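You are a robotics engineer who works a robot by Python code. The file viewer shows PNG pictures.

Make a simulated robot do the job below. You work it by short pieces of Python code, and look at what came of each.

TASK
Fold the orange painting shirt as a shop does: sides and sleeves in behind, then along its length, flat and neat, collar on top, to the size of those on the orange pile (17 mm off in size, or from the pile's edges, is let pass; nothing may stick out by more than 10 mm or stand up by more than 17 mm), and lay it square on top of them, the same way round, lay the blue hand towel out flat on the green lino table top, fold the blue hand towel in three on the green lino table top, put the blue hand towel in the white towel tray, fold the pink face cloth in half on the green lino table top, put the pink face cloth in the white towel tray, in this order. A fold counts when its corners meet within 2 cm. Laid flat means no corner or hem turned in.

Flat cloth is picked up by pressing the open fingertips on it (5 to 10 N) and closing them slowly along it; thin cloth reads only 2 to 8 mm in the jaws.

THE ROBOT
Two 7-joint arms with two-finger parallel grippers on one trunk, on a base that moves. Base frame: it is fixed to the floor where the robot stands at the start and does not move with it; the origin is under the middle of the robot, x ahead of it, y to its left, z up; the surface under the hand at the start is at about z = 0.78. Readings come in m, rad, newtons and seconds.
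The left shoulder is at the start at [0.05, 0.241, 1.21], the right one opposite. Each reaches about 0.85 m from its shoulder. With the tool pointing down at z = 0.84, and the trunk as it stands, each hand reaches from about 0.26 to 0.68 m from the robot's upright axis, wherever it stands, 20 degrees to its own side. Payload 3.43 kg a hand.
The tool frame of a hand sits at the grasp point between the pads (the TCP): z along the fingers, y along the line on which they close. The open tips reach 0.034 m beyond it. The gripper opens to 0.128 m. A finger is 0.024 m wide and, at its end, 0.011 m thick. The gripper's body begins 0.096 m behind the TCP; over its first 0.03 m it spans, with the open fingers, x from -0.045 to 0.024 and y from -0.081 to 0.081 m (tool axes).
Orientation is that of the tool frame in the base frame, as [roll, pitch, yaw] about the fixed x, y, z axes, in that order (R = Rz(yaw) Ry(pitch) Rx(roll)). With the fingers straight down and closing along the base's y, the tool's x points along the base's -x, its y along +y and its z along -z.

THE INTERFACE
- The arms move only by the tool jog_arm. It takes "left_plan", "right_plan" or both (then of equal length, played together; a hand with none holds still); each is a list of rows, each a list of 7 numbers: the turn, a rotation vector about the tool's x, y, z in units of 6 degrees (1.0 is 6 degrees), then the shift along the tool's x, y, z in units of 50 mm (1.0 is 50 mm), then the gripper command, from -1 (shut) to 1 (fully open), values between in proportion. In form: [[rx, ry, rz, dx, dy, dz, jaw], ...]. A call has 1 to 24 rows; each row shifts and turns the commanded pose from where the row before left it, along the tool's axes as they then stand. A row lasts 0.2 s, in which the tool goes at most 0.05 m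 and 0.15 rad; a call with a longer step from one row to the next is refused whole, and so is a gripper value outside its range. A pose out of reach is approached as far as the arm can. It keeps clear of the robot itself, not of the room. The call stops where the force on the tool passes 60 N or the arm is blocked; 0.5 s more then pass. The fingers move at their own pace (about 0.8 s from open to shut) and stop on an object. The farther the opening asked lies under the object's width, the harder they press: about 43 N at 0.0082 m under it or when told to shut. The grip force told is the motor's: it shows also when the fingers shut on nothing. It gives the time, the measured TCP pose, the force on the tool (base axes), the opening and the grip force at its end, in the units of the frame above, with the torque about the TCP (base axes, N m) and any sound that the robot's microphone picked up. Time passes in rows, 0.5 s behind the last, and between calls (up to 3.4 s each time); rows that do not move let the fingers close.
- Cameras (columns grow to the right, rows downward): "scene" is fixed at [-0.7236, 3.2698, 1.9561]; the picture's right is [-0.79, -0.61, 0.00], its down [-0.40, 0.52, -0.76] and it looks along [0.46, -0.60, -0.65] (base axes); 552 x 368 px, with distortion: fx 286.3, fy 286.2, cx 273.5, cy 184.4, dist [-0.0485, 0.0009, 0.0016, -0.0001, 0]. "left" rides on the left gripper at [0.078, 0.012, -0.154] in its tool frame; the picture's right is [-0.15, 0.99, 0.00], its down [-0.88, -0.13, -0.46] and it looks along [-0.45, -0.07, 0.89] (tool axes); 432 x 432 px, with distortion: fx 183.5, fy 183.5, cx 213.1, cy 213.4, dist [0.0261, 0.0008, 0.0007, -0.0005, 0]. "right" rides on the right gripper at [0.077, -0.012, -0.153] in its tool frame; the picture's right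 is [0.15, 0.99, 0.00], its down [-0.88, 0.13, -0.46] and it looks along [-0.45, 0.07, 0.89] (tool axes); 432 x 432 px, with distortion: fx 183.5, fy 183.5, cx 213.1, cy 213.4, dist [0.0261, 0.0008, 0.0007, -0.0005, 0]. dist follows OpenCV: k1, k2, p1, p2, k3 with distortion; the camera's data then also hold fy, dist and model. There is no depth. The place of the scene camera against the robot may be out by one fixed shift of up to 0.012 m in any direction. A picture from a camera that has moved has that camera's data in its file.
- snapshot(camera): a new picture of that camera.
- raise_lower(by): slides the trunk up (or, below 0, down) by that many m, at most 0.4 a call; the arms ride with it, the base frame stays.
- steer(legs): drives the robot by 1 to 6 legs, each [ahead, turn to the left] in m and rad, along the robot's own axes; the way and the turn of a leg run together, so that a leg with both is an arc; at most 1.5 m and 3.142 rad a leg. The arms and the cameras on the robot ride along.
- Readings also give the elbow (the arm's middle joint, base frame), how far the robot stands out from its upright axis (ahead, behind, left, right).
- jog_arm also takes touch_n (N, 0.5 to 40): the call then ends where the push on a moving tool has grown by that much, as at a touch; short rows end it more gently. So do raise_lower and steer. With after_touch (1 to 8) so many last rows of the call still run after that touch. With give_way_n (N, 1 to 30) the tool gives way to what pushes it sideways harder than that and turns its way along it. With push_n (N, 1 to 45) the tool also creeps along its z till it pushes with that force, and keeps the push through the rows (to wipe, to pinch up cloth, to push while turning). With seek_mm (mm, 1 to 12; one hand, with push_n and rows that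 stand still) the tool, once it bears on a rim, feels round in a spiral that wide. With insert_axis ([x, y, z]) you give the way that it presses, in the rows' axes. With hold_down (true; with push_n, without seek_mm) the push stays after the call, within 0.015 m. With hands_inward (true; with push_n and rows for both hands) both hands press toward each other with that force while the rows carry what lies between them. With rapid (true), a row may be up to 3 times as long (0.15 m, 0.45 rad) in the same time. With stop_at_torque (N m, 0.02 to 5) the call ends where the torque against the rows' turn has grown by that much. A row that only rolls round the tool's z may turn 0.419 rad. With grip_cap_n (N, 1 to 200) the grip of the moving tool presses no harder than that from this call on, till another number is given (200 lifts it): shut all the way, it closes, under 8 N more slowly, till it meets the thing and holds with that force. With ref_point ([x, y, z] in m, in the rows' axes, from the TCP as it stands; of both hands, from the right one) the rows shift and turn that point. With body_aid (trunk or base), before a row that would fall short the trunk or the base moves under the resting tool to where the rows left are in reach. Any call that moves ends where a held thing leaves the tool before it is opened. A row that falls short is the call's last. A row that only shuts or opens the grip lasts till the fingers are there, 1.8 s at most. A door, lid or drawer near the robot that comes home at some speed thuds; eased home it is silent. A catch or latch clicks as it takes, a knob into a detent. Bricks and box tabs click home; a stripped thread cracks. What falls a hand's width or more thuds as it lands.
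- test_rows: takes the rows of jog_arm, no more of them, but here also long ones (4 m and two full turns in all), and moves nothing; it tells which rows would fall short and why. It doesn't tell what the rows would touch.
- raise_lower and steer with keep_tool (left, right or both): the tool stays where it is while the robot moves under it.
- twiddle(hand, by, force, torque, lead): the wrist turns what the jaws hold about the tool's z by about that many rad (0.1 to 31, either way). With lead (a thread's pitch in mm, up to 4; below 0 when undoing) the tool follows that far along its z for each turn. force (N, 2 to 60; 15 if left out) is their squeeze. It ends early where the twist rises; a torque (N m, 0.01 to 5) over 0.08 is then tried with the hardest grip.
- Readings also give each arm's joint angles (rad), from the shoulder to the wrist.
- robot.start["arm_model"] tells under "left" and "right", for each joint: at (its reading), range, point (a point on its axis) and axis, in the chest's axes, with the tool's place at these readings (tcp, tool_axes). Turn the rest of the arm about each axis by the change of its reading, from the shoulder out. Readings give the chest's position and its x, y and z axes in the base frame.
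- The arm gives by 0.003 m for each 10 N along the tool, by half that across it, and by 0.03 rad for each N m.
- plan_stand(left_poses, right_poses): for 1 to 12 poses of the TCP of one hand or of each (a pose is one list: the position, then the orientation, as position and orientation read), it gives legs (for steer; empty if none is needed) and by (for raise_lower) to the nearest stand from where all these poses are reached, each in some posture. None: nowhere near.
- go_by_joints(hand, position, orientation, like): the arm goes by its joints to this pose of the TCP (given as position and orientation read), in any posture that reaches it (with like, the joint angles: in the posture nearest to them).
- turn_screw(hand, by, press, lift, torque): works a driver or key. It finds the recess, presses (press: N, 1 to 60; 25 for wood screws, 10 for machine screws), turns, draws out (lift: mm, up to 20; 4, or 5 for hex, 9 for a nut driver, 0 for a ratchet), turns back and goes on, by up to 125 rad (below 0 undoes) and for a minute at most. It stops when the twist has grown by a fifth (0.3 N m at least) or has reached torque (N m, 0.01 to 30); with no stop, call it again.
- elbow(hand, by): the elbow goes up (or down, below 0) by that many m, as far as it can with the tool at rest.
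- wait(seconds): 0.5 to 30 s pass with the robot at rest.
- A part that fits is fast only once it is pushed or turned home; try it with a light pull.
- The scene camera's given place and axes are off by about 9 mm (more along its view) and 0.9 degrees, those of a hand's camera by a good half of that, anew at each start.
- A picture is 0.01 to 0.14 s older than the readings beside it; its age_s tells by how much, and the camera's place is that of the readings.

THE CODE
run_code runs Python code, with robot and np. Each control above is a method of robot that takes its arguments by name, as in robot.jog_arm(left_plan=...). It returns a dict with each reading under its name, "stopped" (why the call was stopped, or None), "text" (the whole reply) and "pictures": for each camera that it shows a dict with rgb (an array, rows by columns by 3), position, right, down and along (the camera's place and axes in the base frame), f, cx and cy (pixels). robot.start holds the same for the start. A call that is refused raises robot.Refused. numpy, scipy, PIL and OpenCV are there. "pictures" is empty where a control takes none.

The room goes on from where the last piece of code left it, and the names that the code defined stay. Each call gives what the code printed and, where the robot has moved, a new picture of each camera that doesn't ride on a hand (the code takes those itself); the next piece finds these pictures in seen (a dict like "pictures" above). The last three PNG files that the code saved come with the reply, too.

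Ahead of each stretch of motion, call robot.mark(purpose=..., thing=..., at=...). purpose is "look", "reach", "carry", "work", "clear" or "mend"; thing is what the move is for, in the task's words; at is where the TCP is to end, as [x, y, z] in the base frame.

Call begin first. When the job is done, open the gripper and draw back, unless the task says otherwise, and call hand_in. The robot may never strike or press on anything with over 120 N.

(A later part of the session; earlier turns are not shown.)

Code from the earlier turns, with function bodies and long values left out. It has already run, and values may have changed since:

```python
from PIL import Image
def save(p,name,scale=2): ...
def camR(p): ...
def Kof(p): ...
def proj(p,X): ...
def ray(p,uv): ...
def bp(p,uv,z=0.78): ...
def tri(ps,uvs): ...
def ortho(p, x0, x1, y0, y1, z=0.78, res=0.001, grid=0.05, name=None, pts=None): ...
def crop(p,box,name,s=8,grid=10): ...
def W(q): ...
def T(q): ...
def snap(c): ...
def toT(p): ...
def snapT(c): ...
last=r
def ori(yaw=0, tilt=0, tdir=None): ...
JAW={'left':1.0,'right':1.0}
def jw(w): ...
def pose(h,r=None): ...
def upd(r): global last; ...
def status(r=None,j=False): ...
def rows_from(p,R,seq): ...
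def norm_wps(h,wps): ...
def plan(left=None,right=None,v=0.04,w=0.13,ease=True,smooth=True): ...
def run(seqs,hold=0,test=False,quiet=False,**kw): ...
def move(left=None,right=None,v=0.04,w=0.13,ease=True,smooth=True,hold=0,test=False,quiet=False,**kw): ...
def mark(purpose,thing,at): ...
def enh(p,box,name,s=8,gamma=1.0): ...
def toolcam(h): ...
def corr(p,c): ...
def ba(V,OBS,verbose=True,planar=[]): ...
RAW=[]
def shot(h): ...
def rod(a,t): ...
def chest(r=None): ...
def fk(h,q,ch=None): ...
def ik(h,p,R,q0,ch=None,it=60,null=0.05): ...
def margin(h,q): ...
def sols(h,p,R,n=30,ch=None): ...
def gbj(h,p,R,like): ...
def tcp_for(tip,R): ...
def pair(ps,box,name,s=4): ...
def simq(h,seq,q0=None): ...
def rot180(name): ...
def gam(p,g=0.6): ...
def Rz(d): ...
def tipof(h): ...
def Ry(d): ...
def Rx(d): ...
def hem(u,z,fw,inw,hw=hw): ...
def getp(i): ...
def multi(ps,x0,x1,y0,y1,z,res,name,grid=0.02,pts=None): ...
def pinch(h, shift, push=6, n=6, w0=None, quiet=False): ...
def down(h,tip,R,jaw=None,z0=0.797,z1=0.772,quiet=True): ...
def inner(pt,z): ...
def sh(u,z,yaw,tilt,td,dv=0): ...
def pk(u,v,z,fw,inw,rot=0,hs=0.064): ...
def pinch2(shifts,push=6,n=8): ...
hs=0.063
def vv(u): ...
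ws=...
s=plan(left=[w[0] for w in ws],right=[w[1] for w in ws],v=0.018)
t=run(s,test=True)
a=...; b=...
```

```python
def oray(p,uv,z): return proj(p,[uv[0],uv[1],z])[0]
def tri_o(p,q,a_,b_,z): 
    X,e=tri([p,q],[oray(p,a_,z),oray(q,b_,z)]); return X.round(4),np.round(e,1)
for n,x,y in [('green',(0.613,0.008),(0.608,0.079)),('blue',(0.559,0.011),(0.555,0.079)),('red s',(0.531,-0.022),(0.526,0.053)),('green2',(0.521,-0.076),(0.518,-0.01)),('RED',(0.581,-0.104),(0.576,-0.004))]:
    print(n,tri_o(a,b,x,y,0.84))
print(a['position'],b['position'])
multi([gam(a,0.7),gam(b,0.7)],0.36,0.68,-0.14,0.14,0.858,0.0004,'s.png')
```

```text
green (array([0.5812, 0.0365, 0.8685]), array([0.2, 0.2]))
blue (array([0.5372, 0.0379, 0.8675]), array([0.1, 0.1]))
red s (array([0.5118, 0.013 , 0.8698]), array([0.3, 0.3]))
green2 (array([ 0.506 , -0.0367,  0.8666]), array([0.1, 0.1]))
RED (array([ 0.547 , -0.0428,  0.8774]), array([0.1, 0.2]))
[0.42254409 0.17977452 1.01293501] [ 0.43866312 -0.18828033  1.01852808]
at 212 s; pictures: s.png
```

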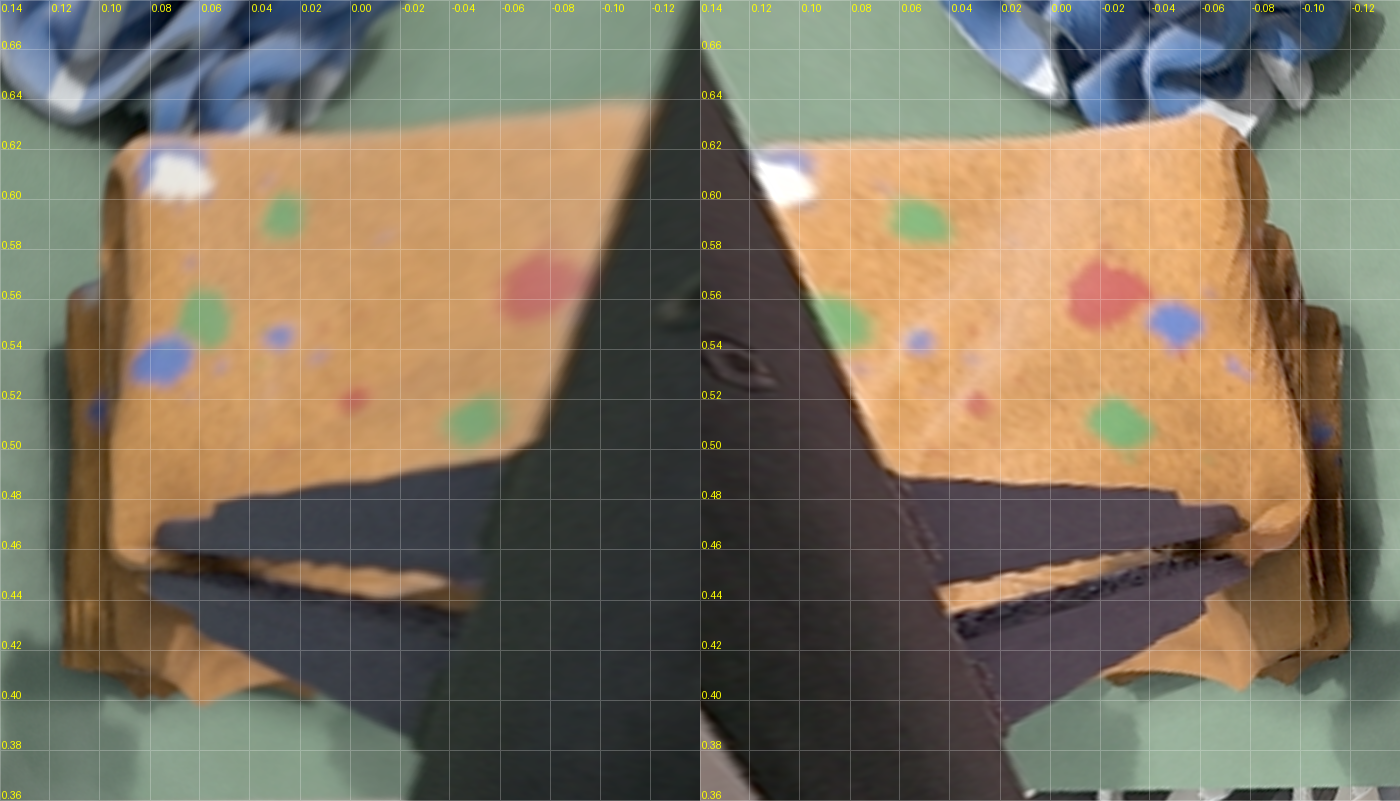

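```python
w1=pk(0.461,-0.003,0.848,8,14,2.5,hs); w2=pk(0.461,-0.003,0.832,8,14,2.5,hs)
mark('carry','orange painting shirt',w1[1][0])
t=move(left=[w1[0],w2[0]],right=[w1[1],w2[1]],test=True)
if 'short' not in t['text']:
    move(left=[w1[0]],right=[w1[1]],v=0.01,quiet=True)
    move(left=[w2[0]],right=[w2[1]],v=0.003,ease=False,touch_n=5)
    print(tipof('left'),tipof('right'))
    a=shot('left');b=shot('right')
    enh(gam(b,0.7),(60,110,290,260),'r.png',6); enh(gam(a,0.7),(140,110,370,260),'l.png',6)
```

```text
TEST 2 every row is in reach
left p [0.4543 0.0689 0.8849] z [ 0.15 -0.23 -0.96] y [0.99 0.04 0.15] F [-0.5  1.7  6.1] w 0.0078 f 10.5 
right p [ 0.4604 -0.0724  0.8837] z [ 0.13  0.25 -0.96] y [-0.99 -0.05 -0.14] F [-2.6 -1.1  5.3] w 0.0075 f 10.7 
t 213.6 stopped stopped in row 2 (right hand): the force on the tool changed by as much as was asked; the commanded pose now lies on the row's line, as far along as the tool got chest [0.104 0.277 1.21 ]
  | left joints allow a turn about the tool's z of: [3.142, -1.047] | right joints allow a turn about the tool's z of: [4.014, -1.745] | stopped in row 2 (right hand): the force on the tool changed by as much as was asked; the commanded pose now lies on the row's line, as far along as the tool got
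[0.45945589 0.06088208 0.85225629] [ 0.46475207 -0.06385618  0.85107067]
at 214 s; pictures: scene, r.png, l.png
```

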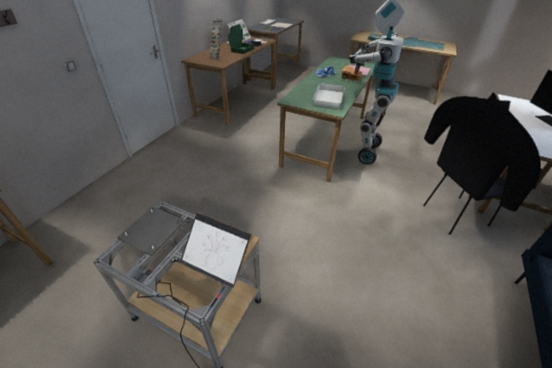

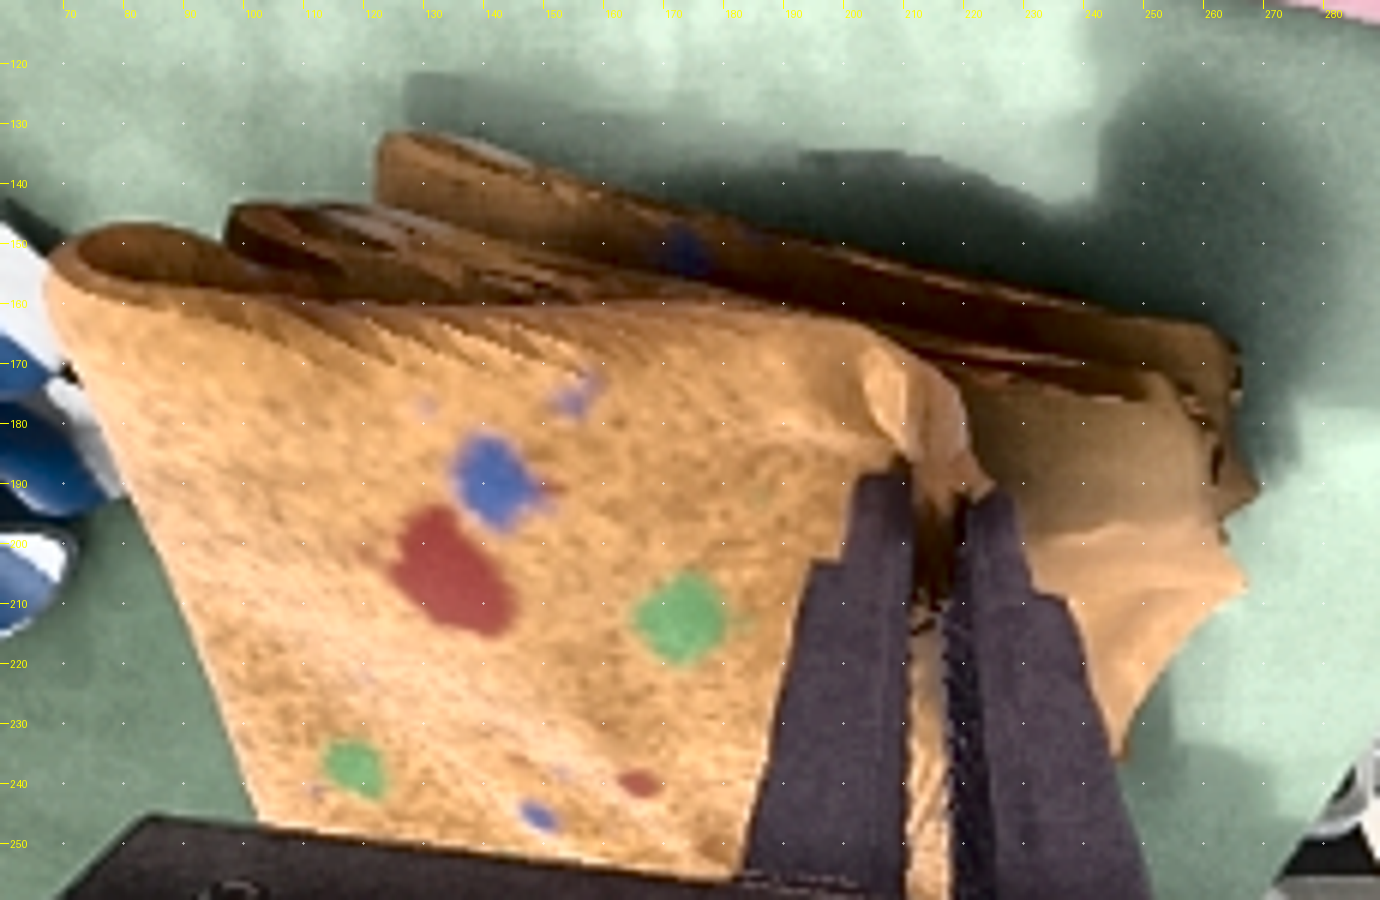

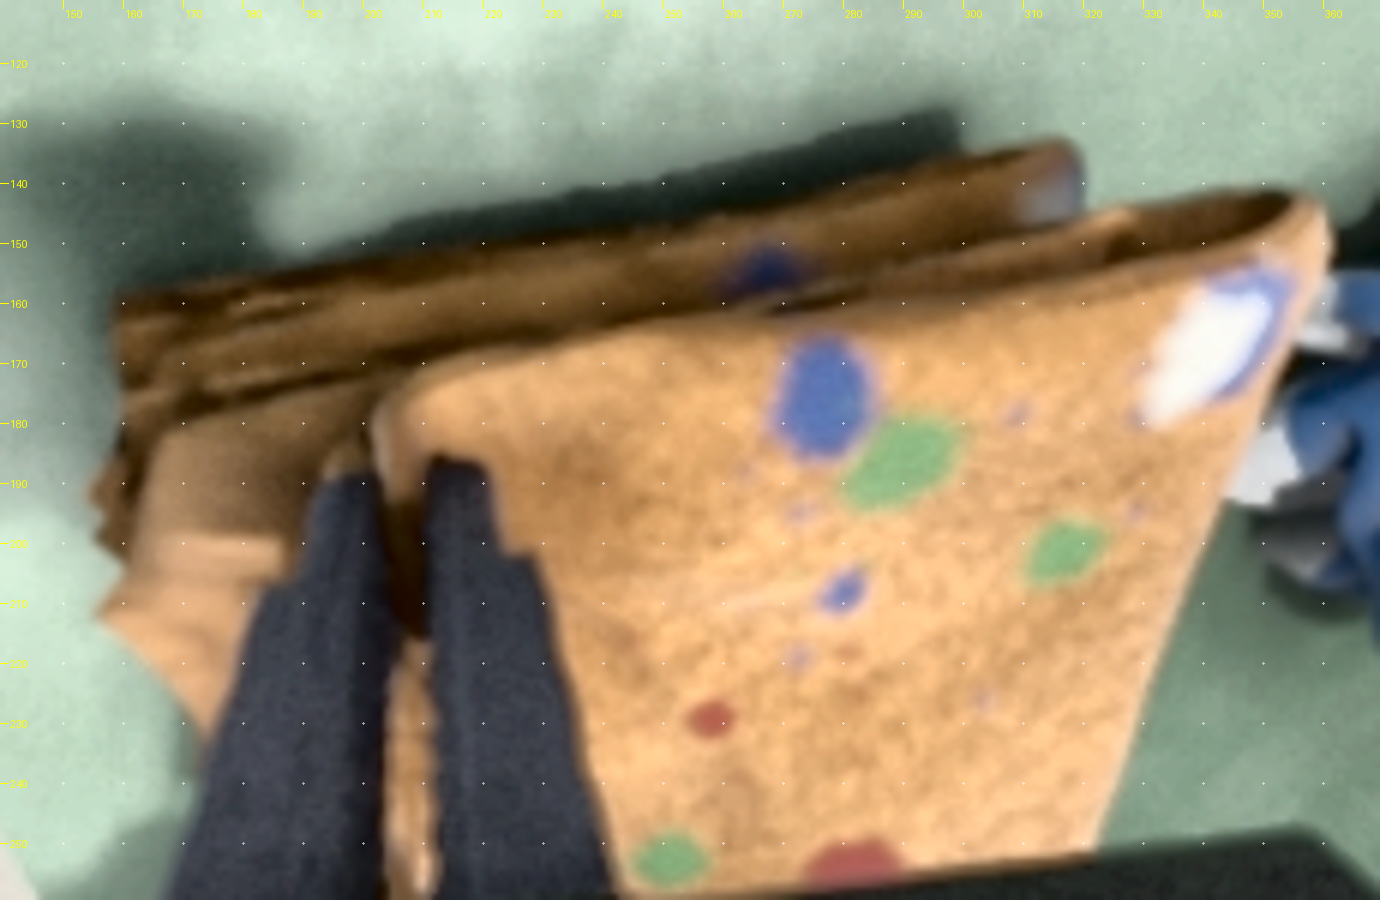

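```python
o=jw(0.05)
w1=pk(0.441,-0.003,0.860,2,14,2.5,hs)
ws=[pk(0.425,-0.004,0.868,2,14,2.5,hs),pk(0.39,-0.005,0.871,2,14,2.5,hs),pk(0.385,-0.005,0.90,2,14,2.5,hs+0.005),pk(0.46,0.0,0.95,4,14,2.5,hs+0.015)]
t=move(left=[w1[0]]+[w[0] for w in ws],right=[w1[1]]+[w[1] for w in ws],v=0.02,test=True)
if 'short' not in t['text']:
    mark('clear','orange painting shirt',ws[-1][1][0])
    n=4; s=plan(left=[w1[0]],right=[w1[1]],v=0.006,ease=False)
    for h in s:
        N=len(s[h]); s[h]=[(p,R,jw(0.008+0.042*(i+1)/N)) for i,(p,R,j) in enumerate(s[h])]
    run(s,quiet=True)
    move(left=[w[0] for w in ws],right=[w[1] for w in ws],v=0.02)
    a=shot('left');b=shot('right')
    save(gam(a,0.7),'l.png');save(gam(b,0.7),'r.png')
    multi([gam(a,0.7),gam(b,0.7)],0.36,0.68,-0.14,0.14,0.86,0.0004,'s.png')
```

```text
TEST 11 every row is in reach
left p [0.4542 0.0868 0.9832] z [ 0.08 -0.24 -0.97] y [1.   0.04 0.07] F [-0.6 -0.5 -0.9] w 0.0498 f 0.1 
right p [ 0.4611 -0.0873  0.9832] z [ 0.05  0.25 -0.97] y [-1.   -0.04 -0.07] F [-1.4 -1.8 -0.3] w 0.0495 f 0.1 
t 217.2 stopped None chest [0.105 0.276 1.211]
  | left joints allow a turn about the tool's z of: [3.142, -2.094] | right joints allow a turn about the tool's z of: [4.014, -1.745]
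at 217 s; pictures: scene, l.png, r.png, s.png
```

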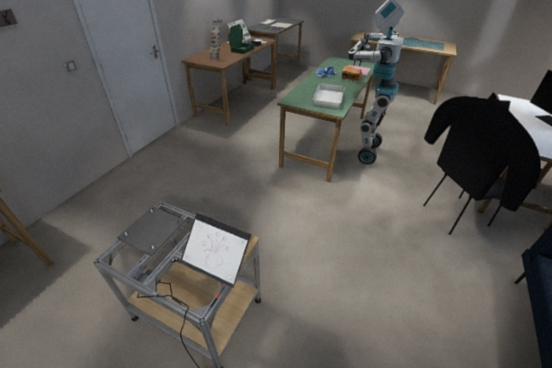

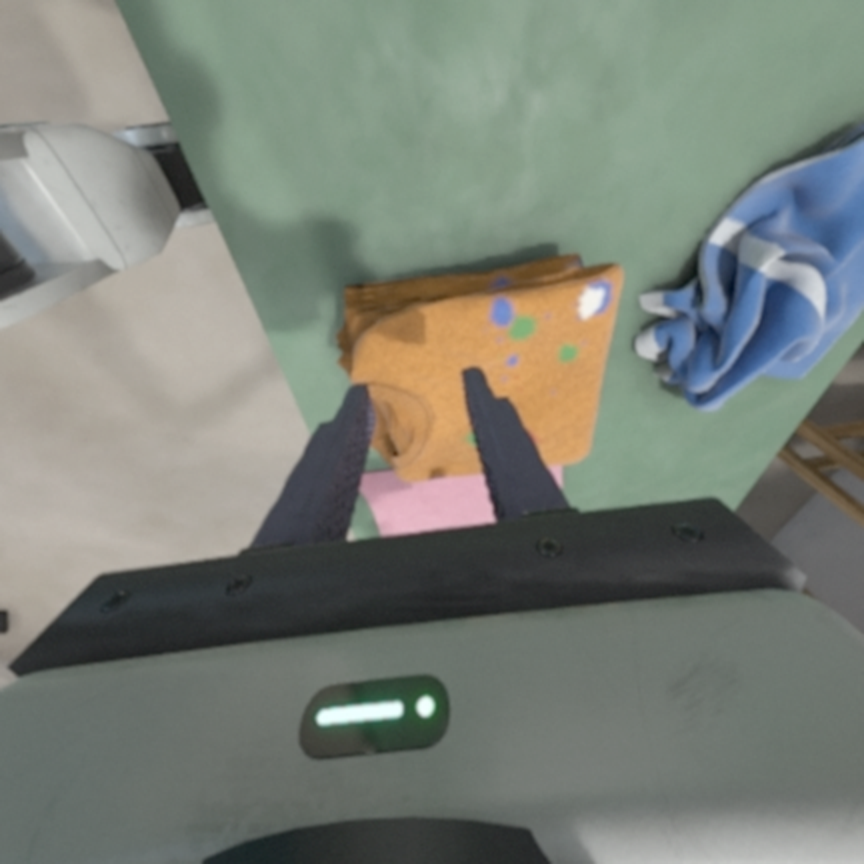

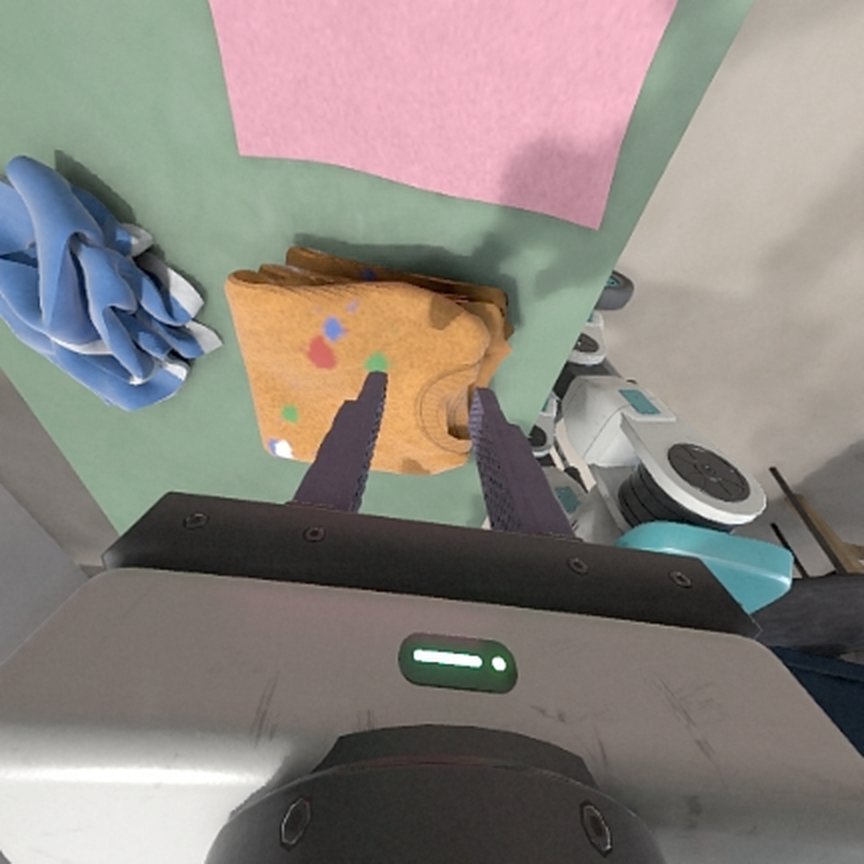

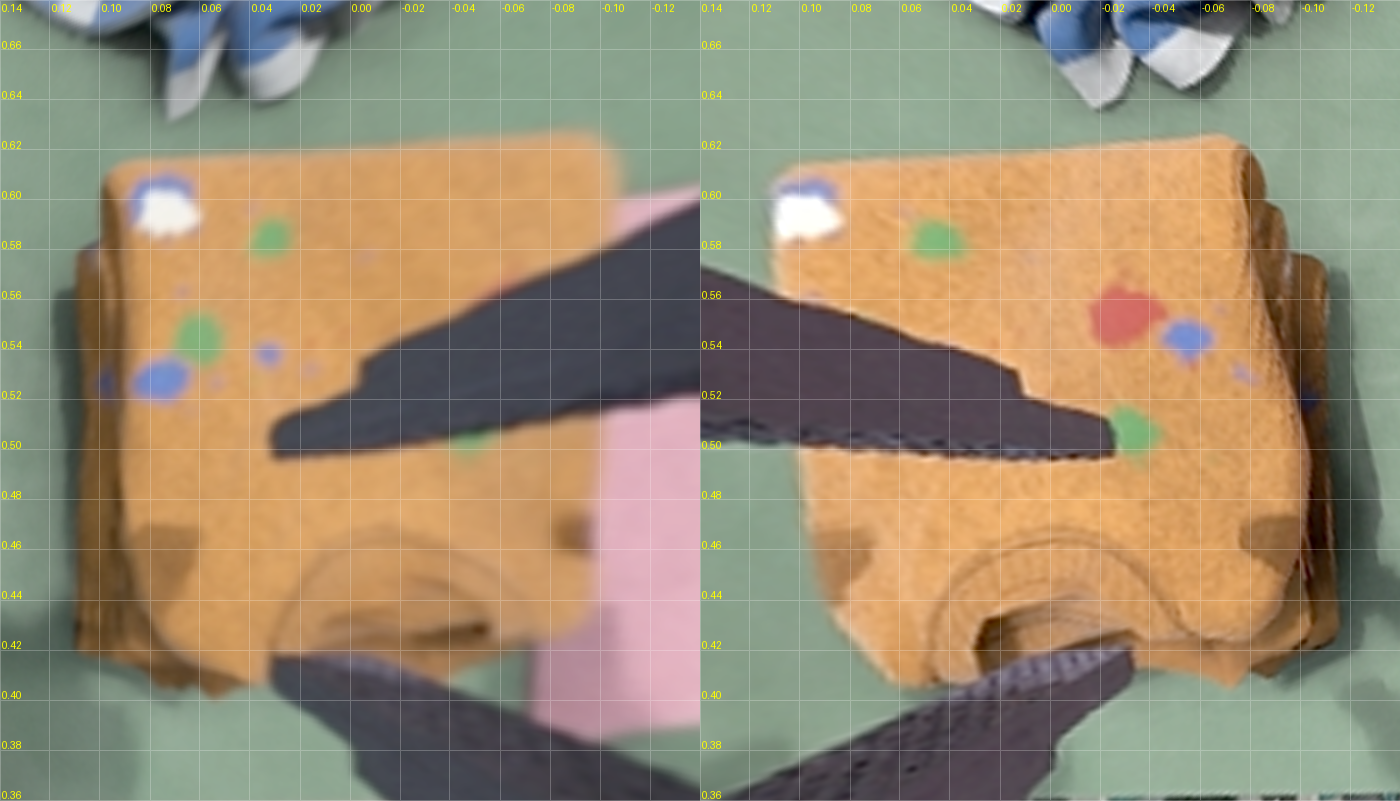

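```python
Rv=ori(40,42); Lv=ori(-60,15)
s=plan(left=[(tcp_for([0.50,0.22,0.96],Lv),Lv,jw(0.09))],right=[(tcp_for([0.44,-0.02,0.915],Rv),Rv,jw(0.128))],v=0.025)
for h in s: print(simq(h,s[h]))
t=run(s,test=True)
if 'short' not in t['text']:
    mark('look','orange painting shirt',tcp_for([0.44,-0.02,0.915],Rv))
    run(s)
    a=shot('left');b=shot('right')
    save(gam(a,0.7),'l.png');save(gam(b,0.7),'r.png')
    enh(gam(b,0.7),(150,90,340,240),'s.png',7)
```

```text
(array([ 1.55,  0.24, -1.52,  1.87,  1.43, -1.4 ,  0.56]), np.float64(0.0), np.float64(0.22), array([0.45, 0.58, 1.21]))
(array([ 1.  ,  2.  , -1.6 ,  2.46,  1.56, -0.33, -0.38]), np.float64(0.0), np.float64(0.06), array([ 0.07, -0.26,  1.27]))
TEST 9 every row is in reach
left p [0.4951 0.2275 0.9925] z [ 0.13 -0.22 -0.97] y [0.86 0.5  0.  ] F [-0.1  1.3 -1.4] w 0.0898 f 0.0 
right p [ 0.4232 -0.0339  0.939 ] z [ 0.52  0.42 -0.75] y [-0.64  0.77 -0.01] F [ 0.7 -3.2 -1.6] w 0.1281 f 0.0 
t 219.6 stopped None chest [0.105 0.276 1.211]
  | left joints allow a turn about the tool's z of: [3.491, -2.618] | right joints allow a turn about the tool's z of: [3.316, -2.618]
at 220 s; pictures: scene, l.png, r.png, s.png
```

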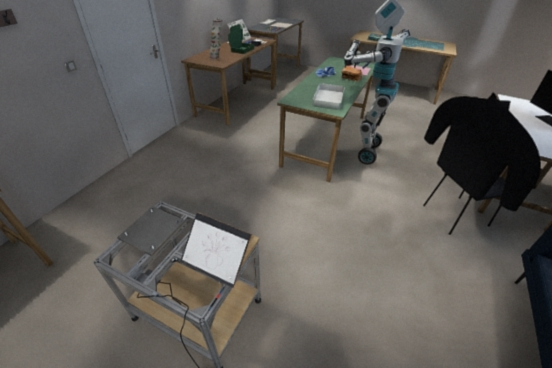

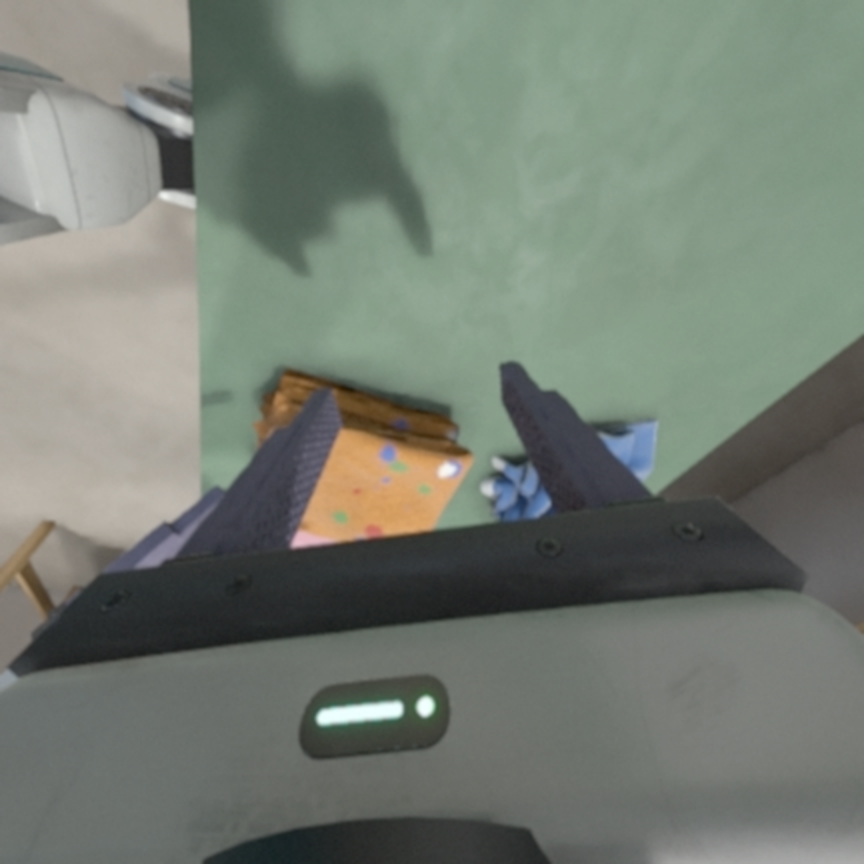

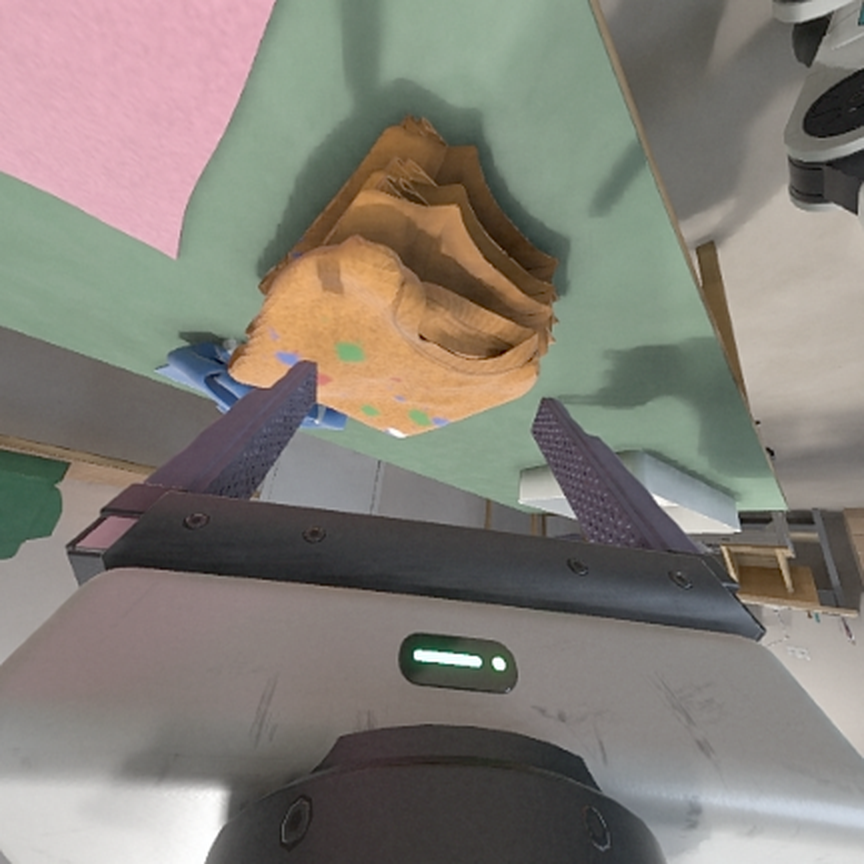

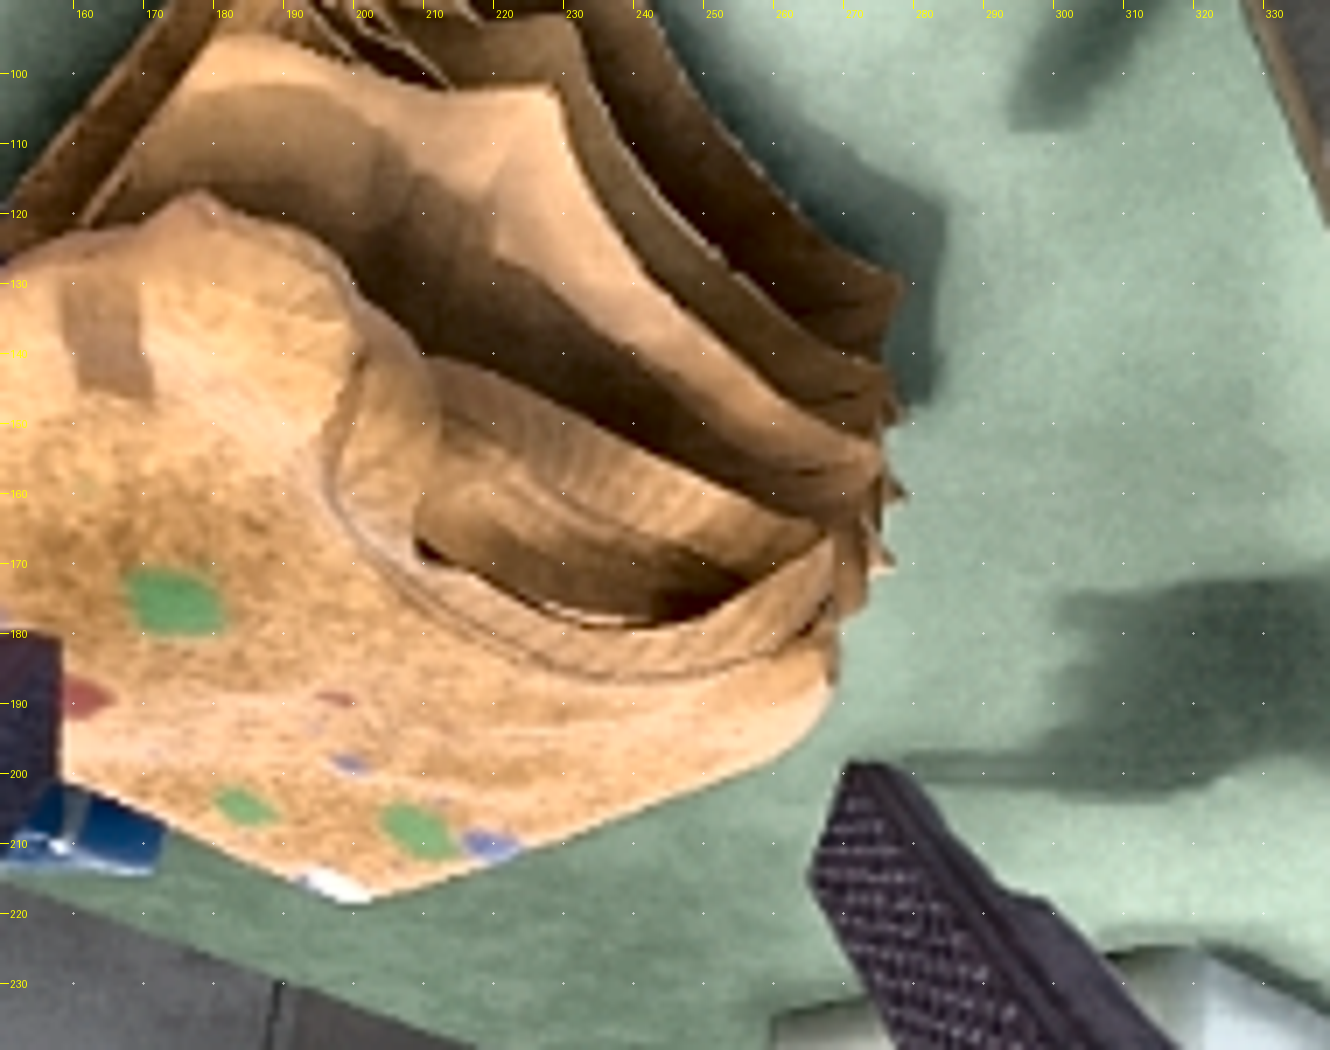

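```python
bV=b
aU=getp([i for i,(h,p) in enumerate(RAW) if h=='left'][-2]); bU=getp([i for i,(h,p) in enumerate(RAW) if h=='right'][-2])
Image.fromarray(gam(bV,0.8)['rgb']).crop((105,50,290,225)).resize((1295,1225),Image.BICUBIC).rotate(180).save('s.png')
enh(gam(bU,0.7),(190,130,265,245),'r.png',9)
ortho(gam(bV,0.8),0.36,0.56,-0.14,0.14,z=0.86,res=0.0003,grid=0.02,name='l.png')
```

```text
at 220 s; pictures: s.png, r.png, l.png
```

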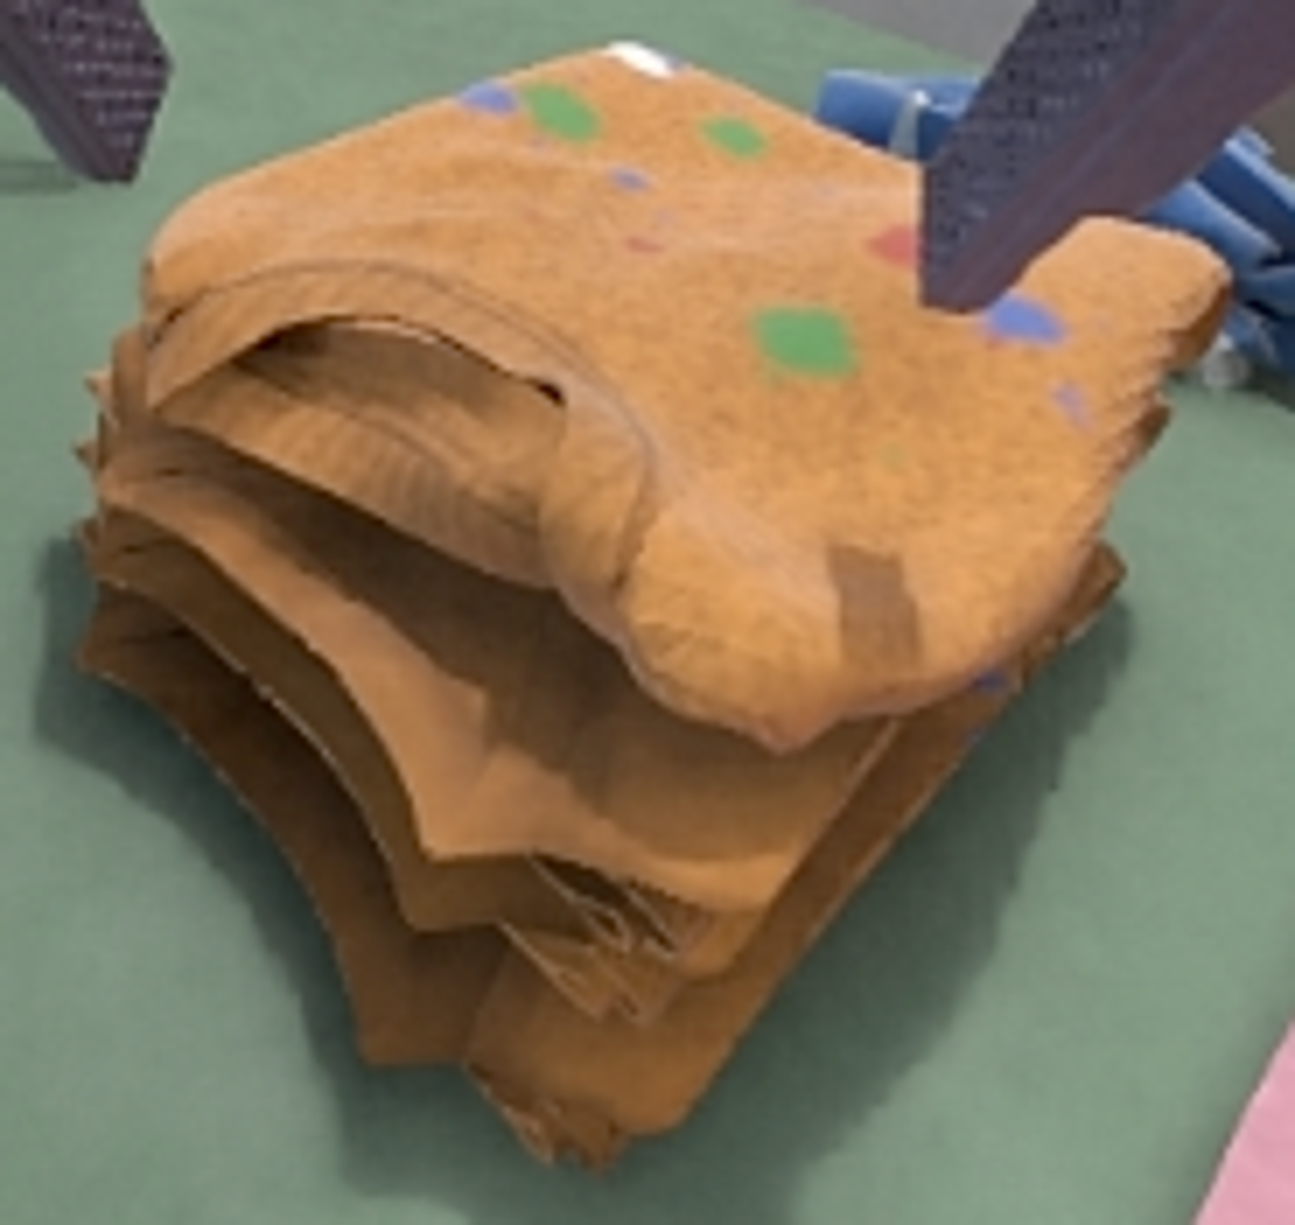

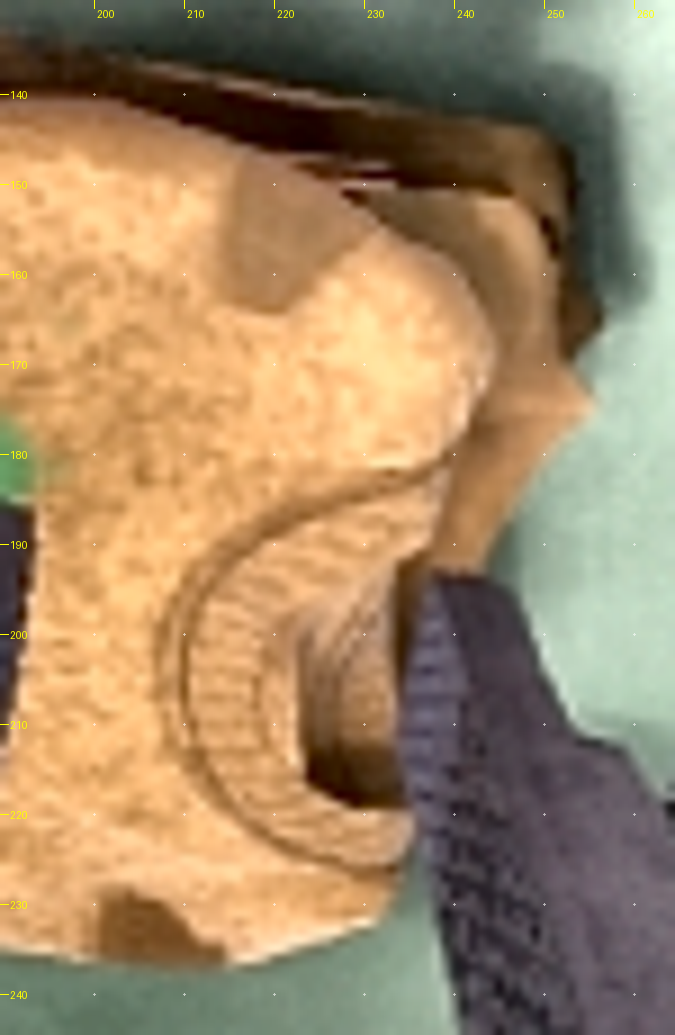

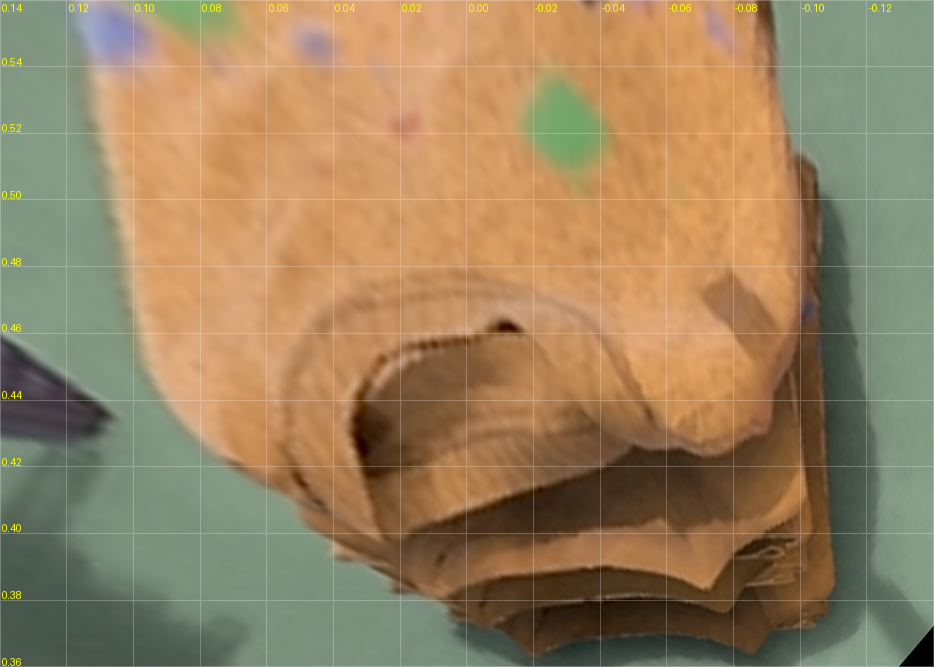

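```python
Rs=Rz(25)@Ry(-35)@ori(90,0); wv=0.08
def low(pt,R=None,w=None):
    R=Rs if R is None else R; w=w or wv
    return tcp_for(np.array(pt)-w/2*R[:,1],R)
Lp_=ori(-60,28)
s=plan(left=[(tcp_for([0.575,0.06,0.92],Lp_),Lp_,jw(0.03)),(tcp_for([0.578,0.045,0.865],Lp_),Lp_)],right=[(low([0.375,-0.03,0.88]),Rs,jw(wv)),(low([0.395,-0.022,0.851]),Rs)],v=0.02)
for h in s: print(simq(h,s[h]))
t=run(s,test=True)
t=move(right=[(low([0.395,-0.022,0.88]),Rs),(low([0.432,-0.008,0.851]),Rs),(low([0.445,-0.055,0.856]),Rs),(low([0.385,-0.07,0.858]),Rs)],test=True)
```

```text
(array([ 1.28, -0.19, -1.57,  1.2 ,  1.11, -1.06,  0.38]), np.float64(0.0), np.float64(0.21), array([0.44, 0.45, 1.12]))
(array([ 0.91,  1.85, -1.65,  2.51,  0.49, -0.57, -0.73]), np.float64(0.105), np.float64(0.0), array([ 0.11, -0.27,  1.25]))
TEST 15 right hand would fall short: row 4, 5, 6, 7, 8, 9, 10, 11 (row 4: joint 4 at its end (1 is at the shoulder); short by 0.007 m and 0.122 rad; the last pose is in reach with the trunk moved by -0.3 m; with body_aid the robot looks for a place from which the rows are in reach)
TEST 16 right hand would fall short: row 5, 6, 7, 8, 9, 10, 11 (row 5: joint 4 at its end (1 is at the shoulder); short by 0.004 m and 0.122 rad; the last pose is in reach with the trunk moved by -0.25 m; with body_aid the robot looks for a place from which the rows are in reach)
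at 220 s; pictures: scene
```

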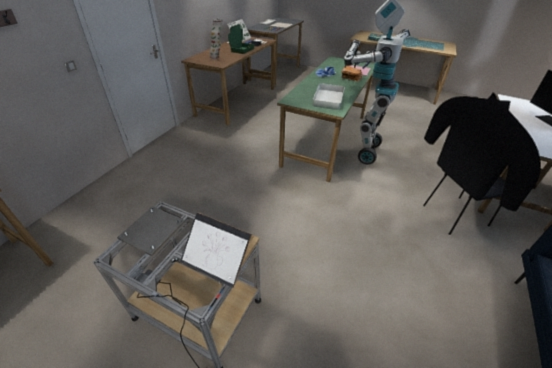

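```python
status(j=True)
pl=shot('left'); pr=shot('right')
from PIL import Image
Image.fromarray(pl['rgb']).resize((864,864),Image.LANCZOS).save('l.png')
Image.fromarray(pr['rgb']).resize((864,864),Image.LANCZOS).save('r.png')
print(len(RAW))
```

```text
left p [0.4951 0.2275 0.9925] z [ 0.13 -0.22 -0.97] y [0.86 0.5  0.  ] F [-0.1  1.3 -1.4] w 0.0898 f 0.0 ('q', [1.299, 0.199, -1.269, 1.869, 1.244, -1.653, 0.51], 'elb', array([0.45, 0.57, 1.13]))
right p [ 0.4232 -0.0339  0.939 ] z [ 0.52  0.42 -0.75] y [-0.64  0.77 -0.01] F [ 0.7 -3.2 -1.6] w 0.1281 f 0.0 ('q', [1.119, 1.997, -1.688, 2.464, 1.492, -0.384, -0.332], 'elb', array([ 0.07, -0.26,  1.26]))
t 219.6 stopped None chest [0.105 0.276 1.211]
  | left joints allow a turn about the tool's z of: [3.491, -2.618] | right joints allow a turn about the tool's z of: [3.316, -2.618]
124
at 220 s; pictures: l.png, r.png
```

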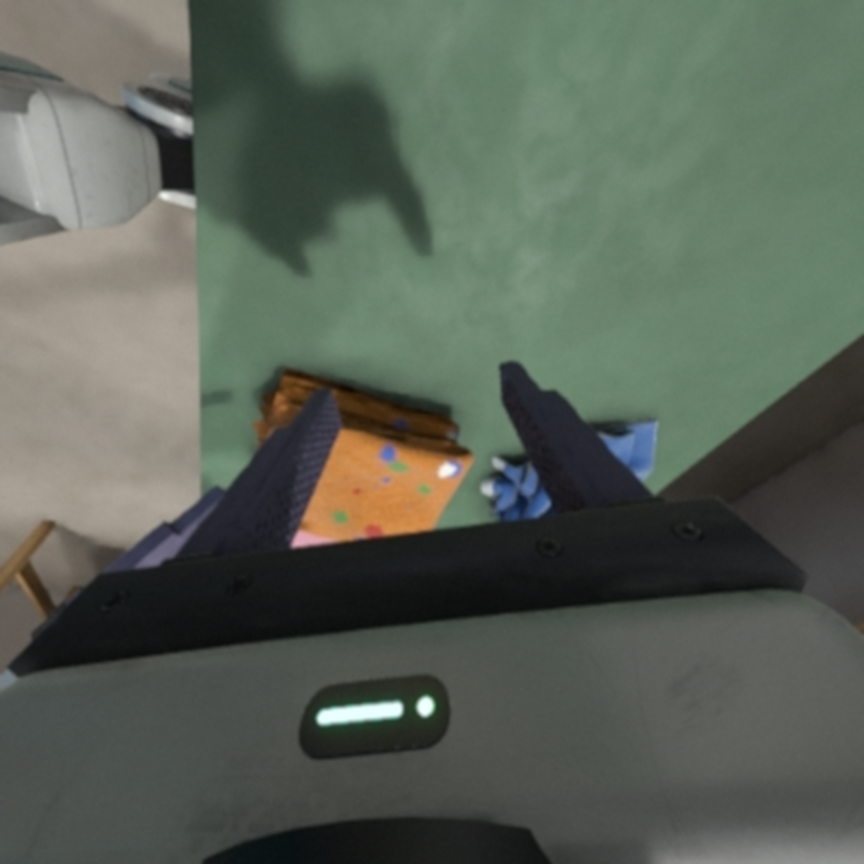

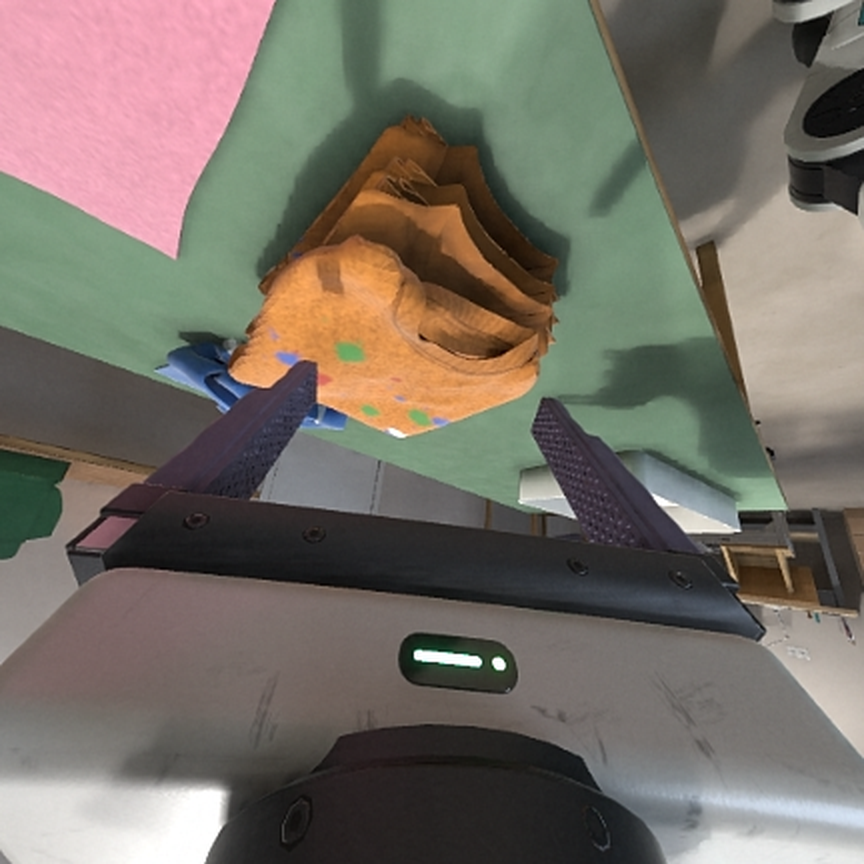

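```python
crop(pr,(100,50,290,230),'c.png',s=6,grid=20)
for i in range(110,124):
    p=getp(i); print(i, np.round(p['position'],3), np.round(p['along'],2), p.get('hand'))
```

```text
110 [0.413 0.469 0.961] [ 0.03 -0.59 -0.81] None
111 [0.413 0.128 0.968] [ 0.01  0.59 -0.8 ] None
112 [0.539 0.182 1.181] [ 0.26 -0.64 -0.73] None
113 [ 0.553 -0.18   1.19 ] [ 0.19  0.64 -0.74] None
114 [0.423 0.18  1.013] [ 0.18 -0.65 -0.74] None
115 [ 0.439 -0.188  1.019] [ 0.1   0.66 -0.74] None
116 [0.443 0.178 1.015] [ 0.08 -0.65 -0.75] None
117 [ 0.46  -0.189  1.021] [ 0.01  0.66 -0.75] None
118 [0.453 0.197 1.113] [ 0.03 -0.66 -0.75] None
119 [ 0.471 -0.205  1.119] [-0.05  0.66 -0.75] None
120 [0.45  0.331 1.12 ] [ 0.29 -0.61 -0.74] None
121 [ 0.303 -0.151  1.005] [ 0.67  0.65 -0.36] None
122 [0.45  0.331 1.12 ] [ 0.29 -0.61 -0.74] None
123 [ 0.303 -0.151  1.005] [ 0.67  0.65 -0.36] None
at 220 s; pictures: c.png
```

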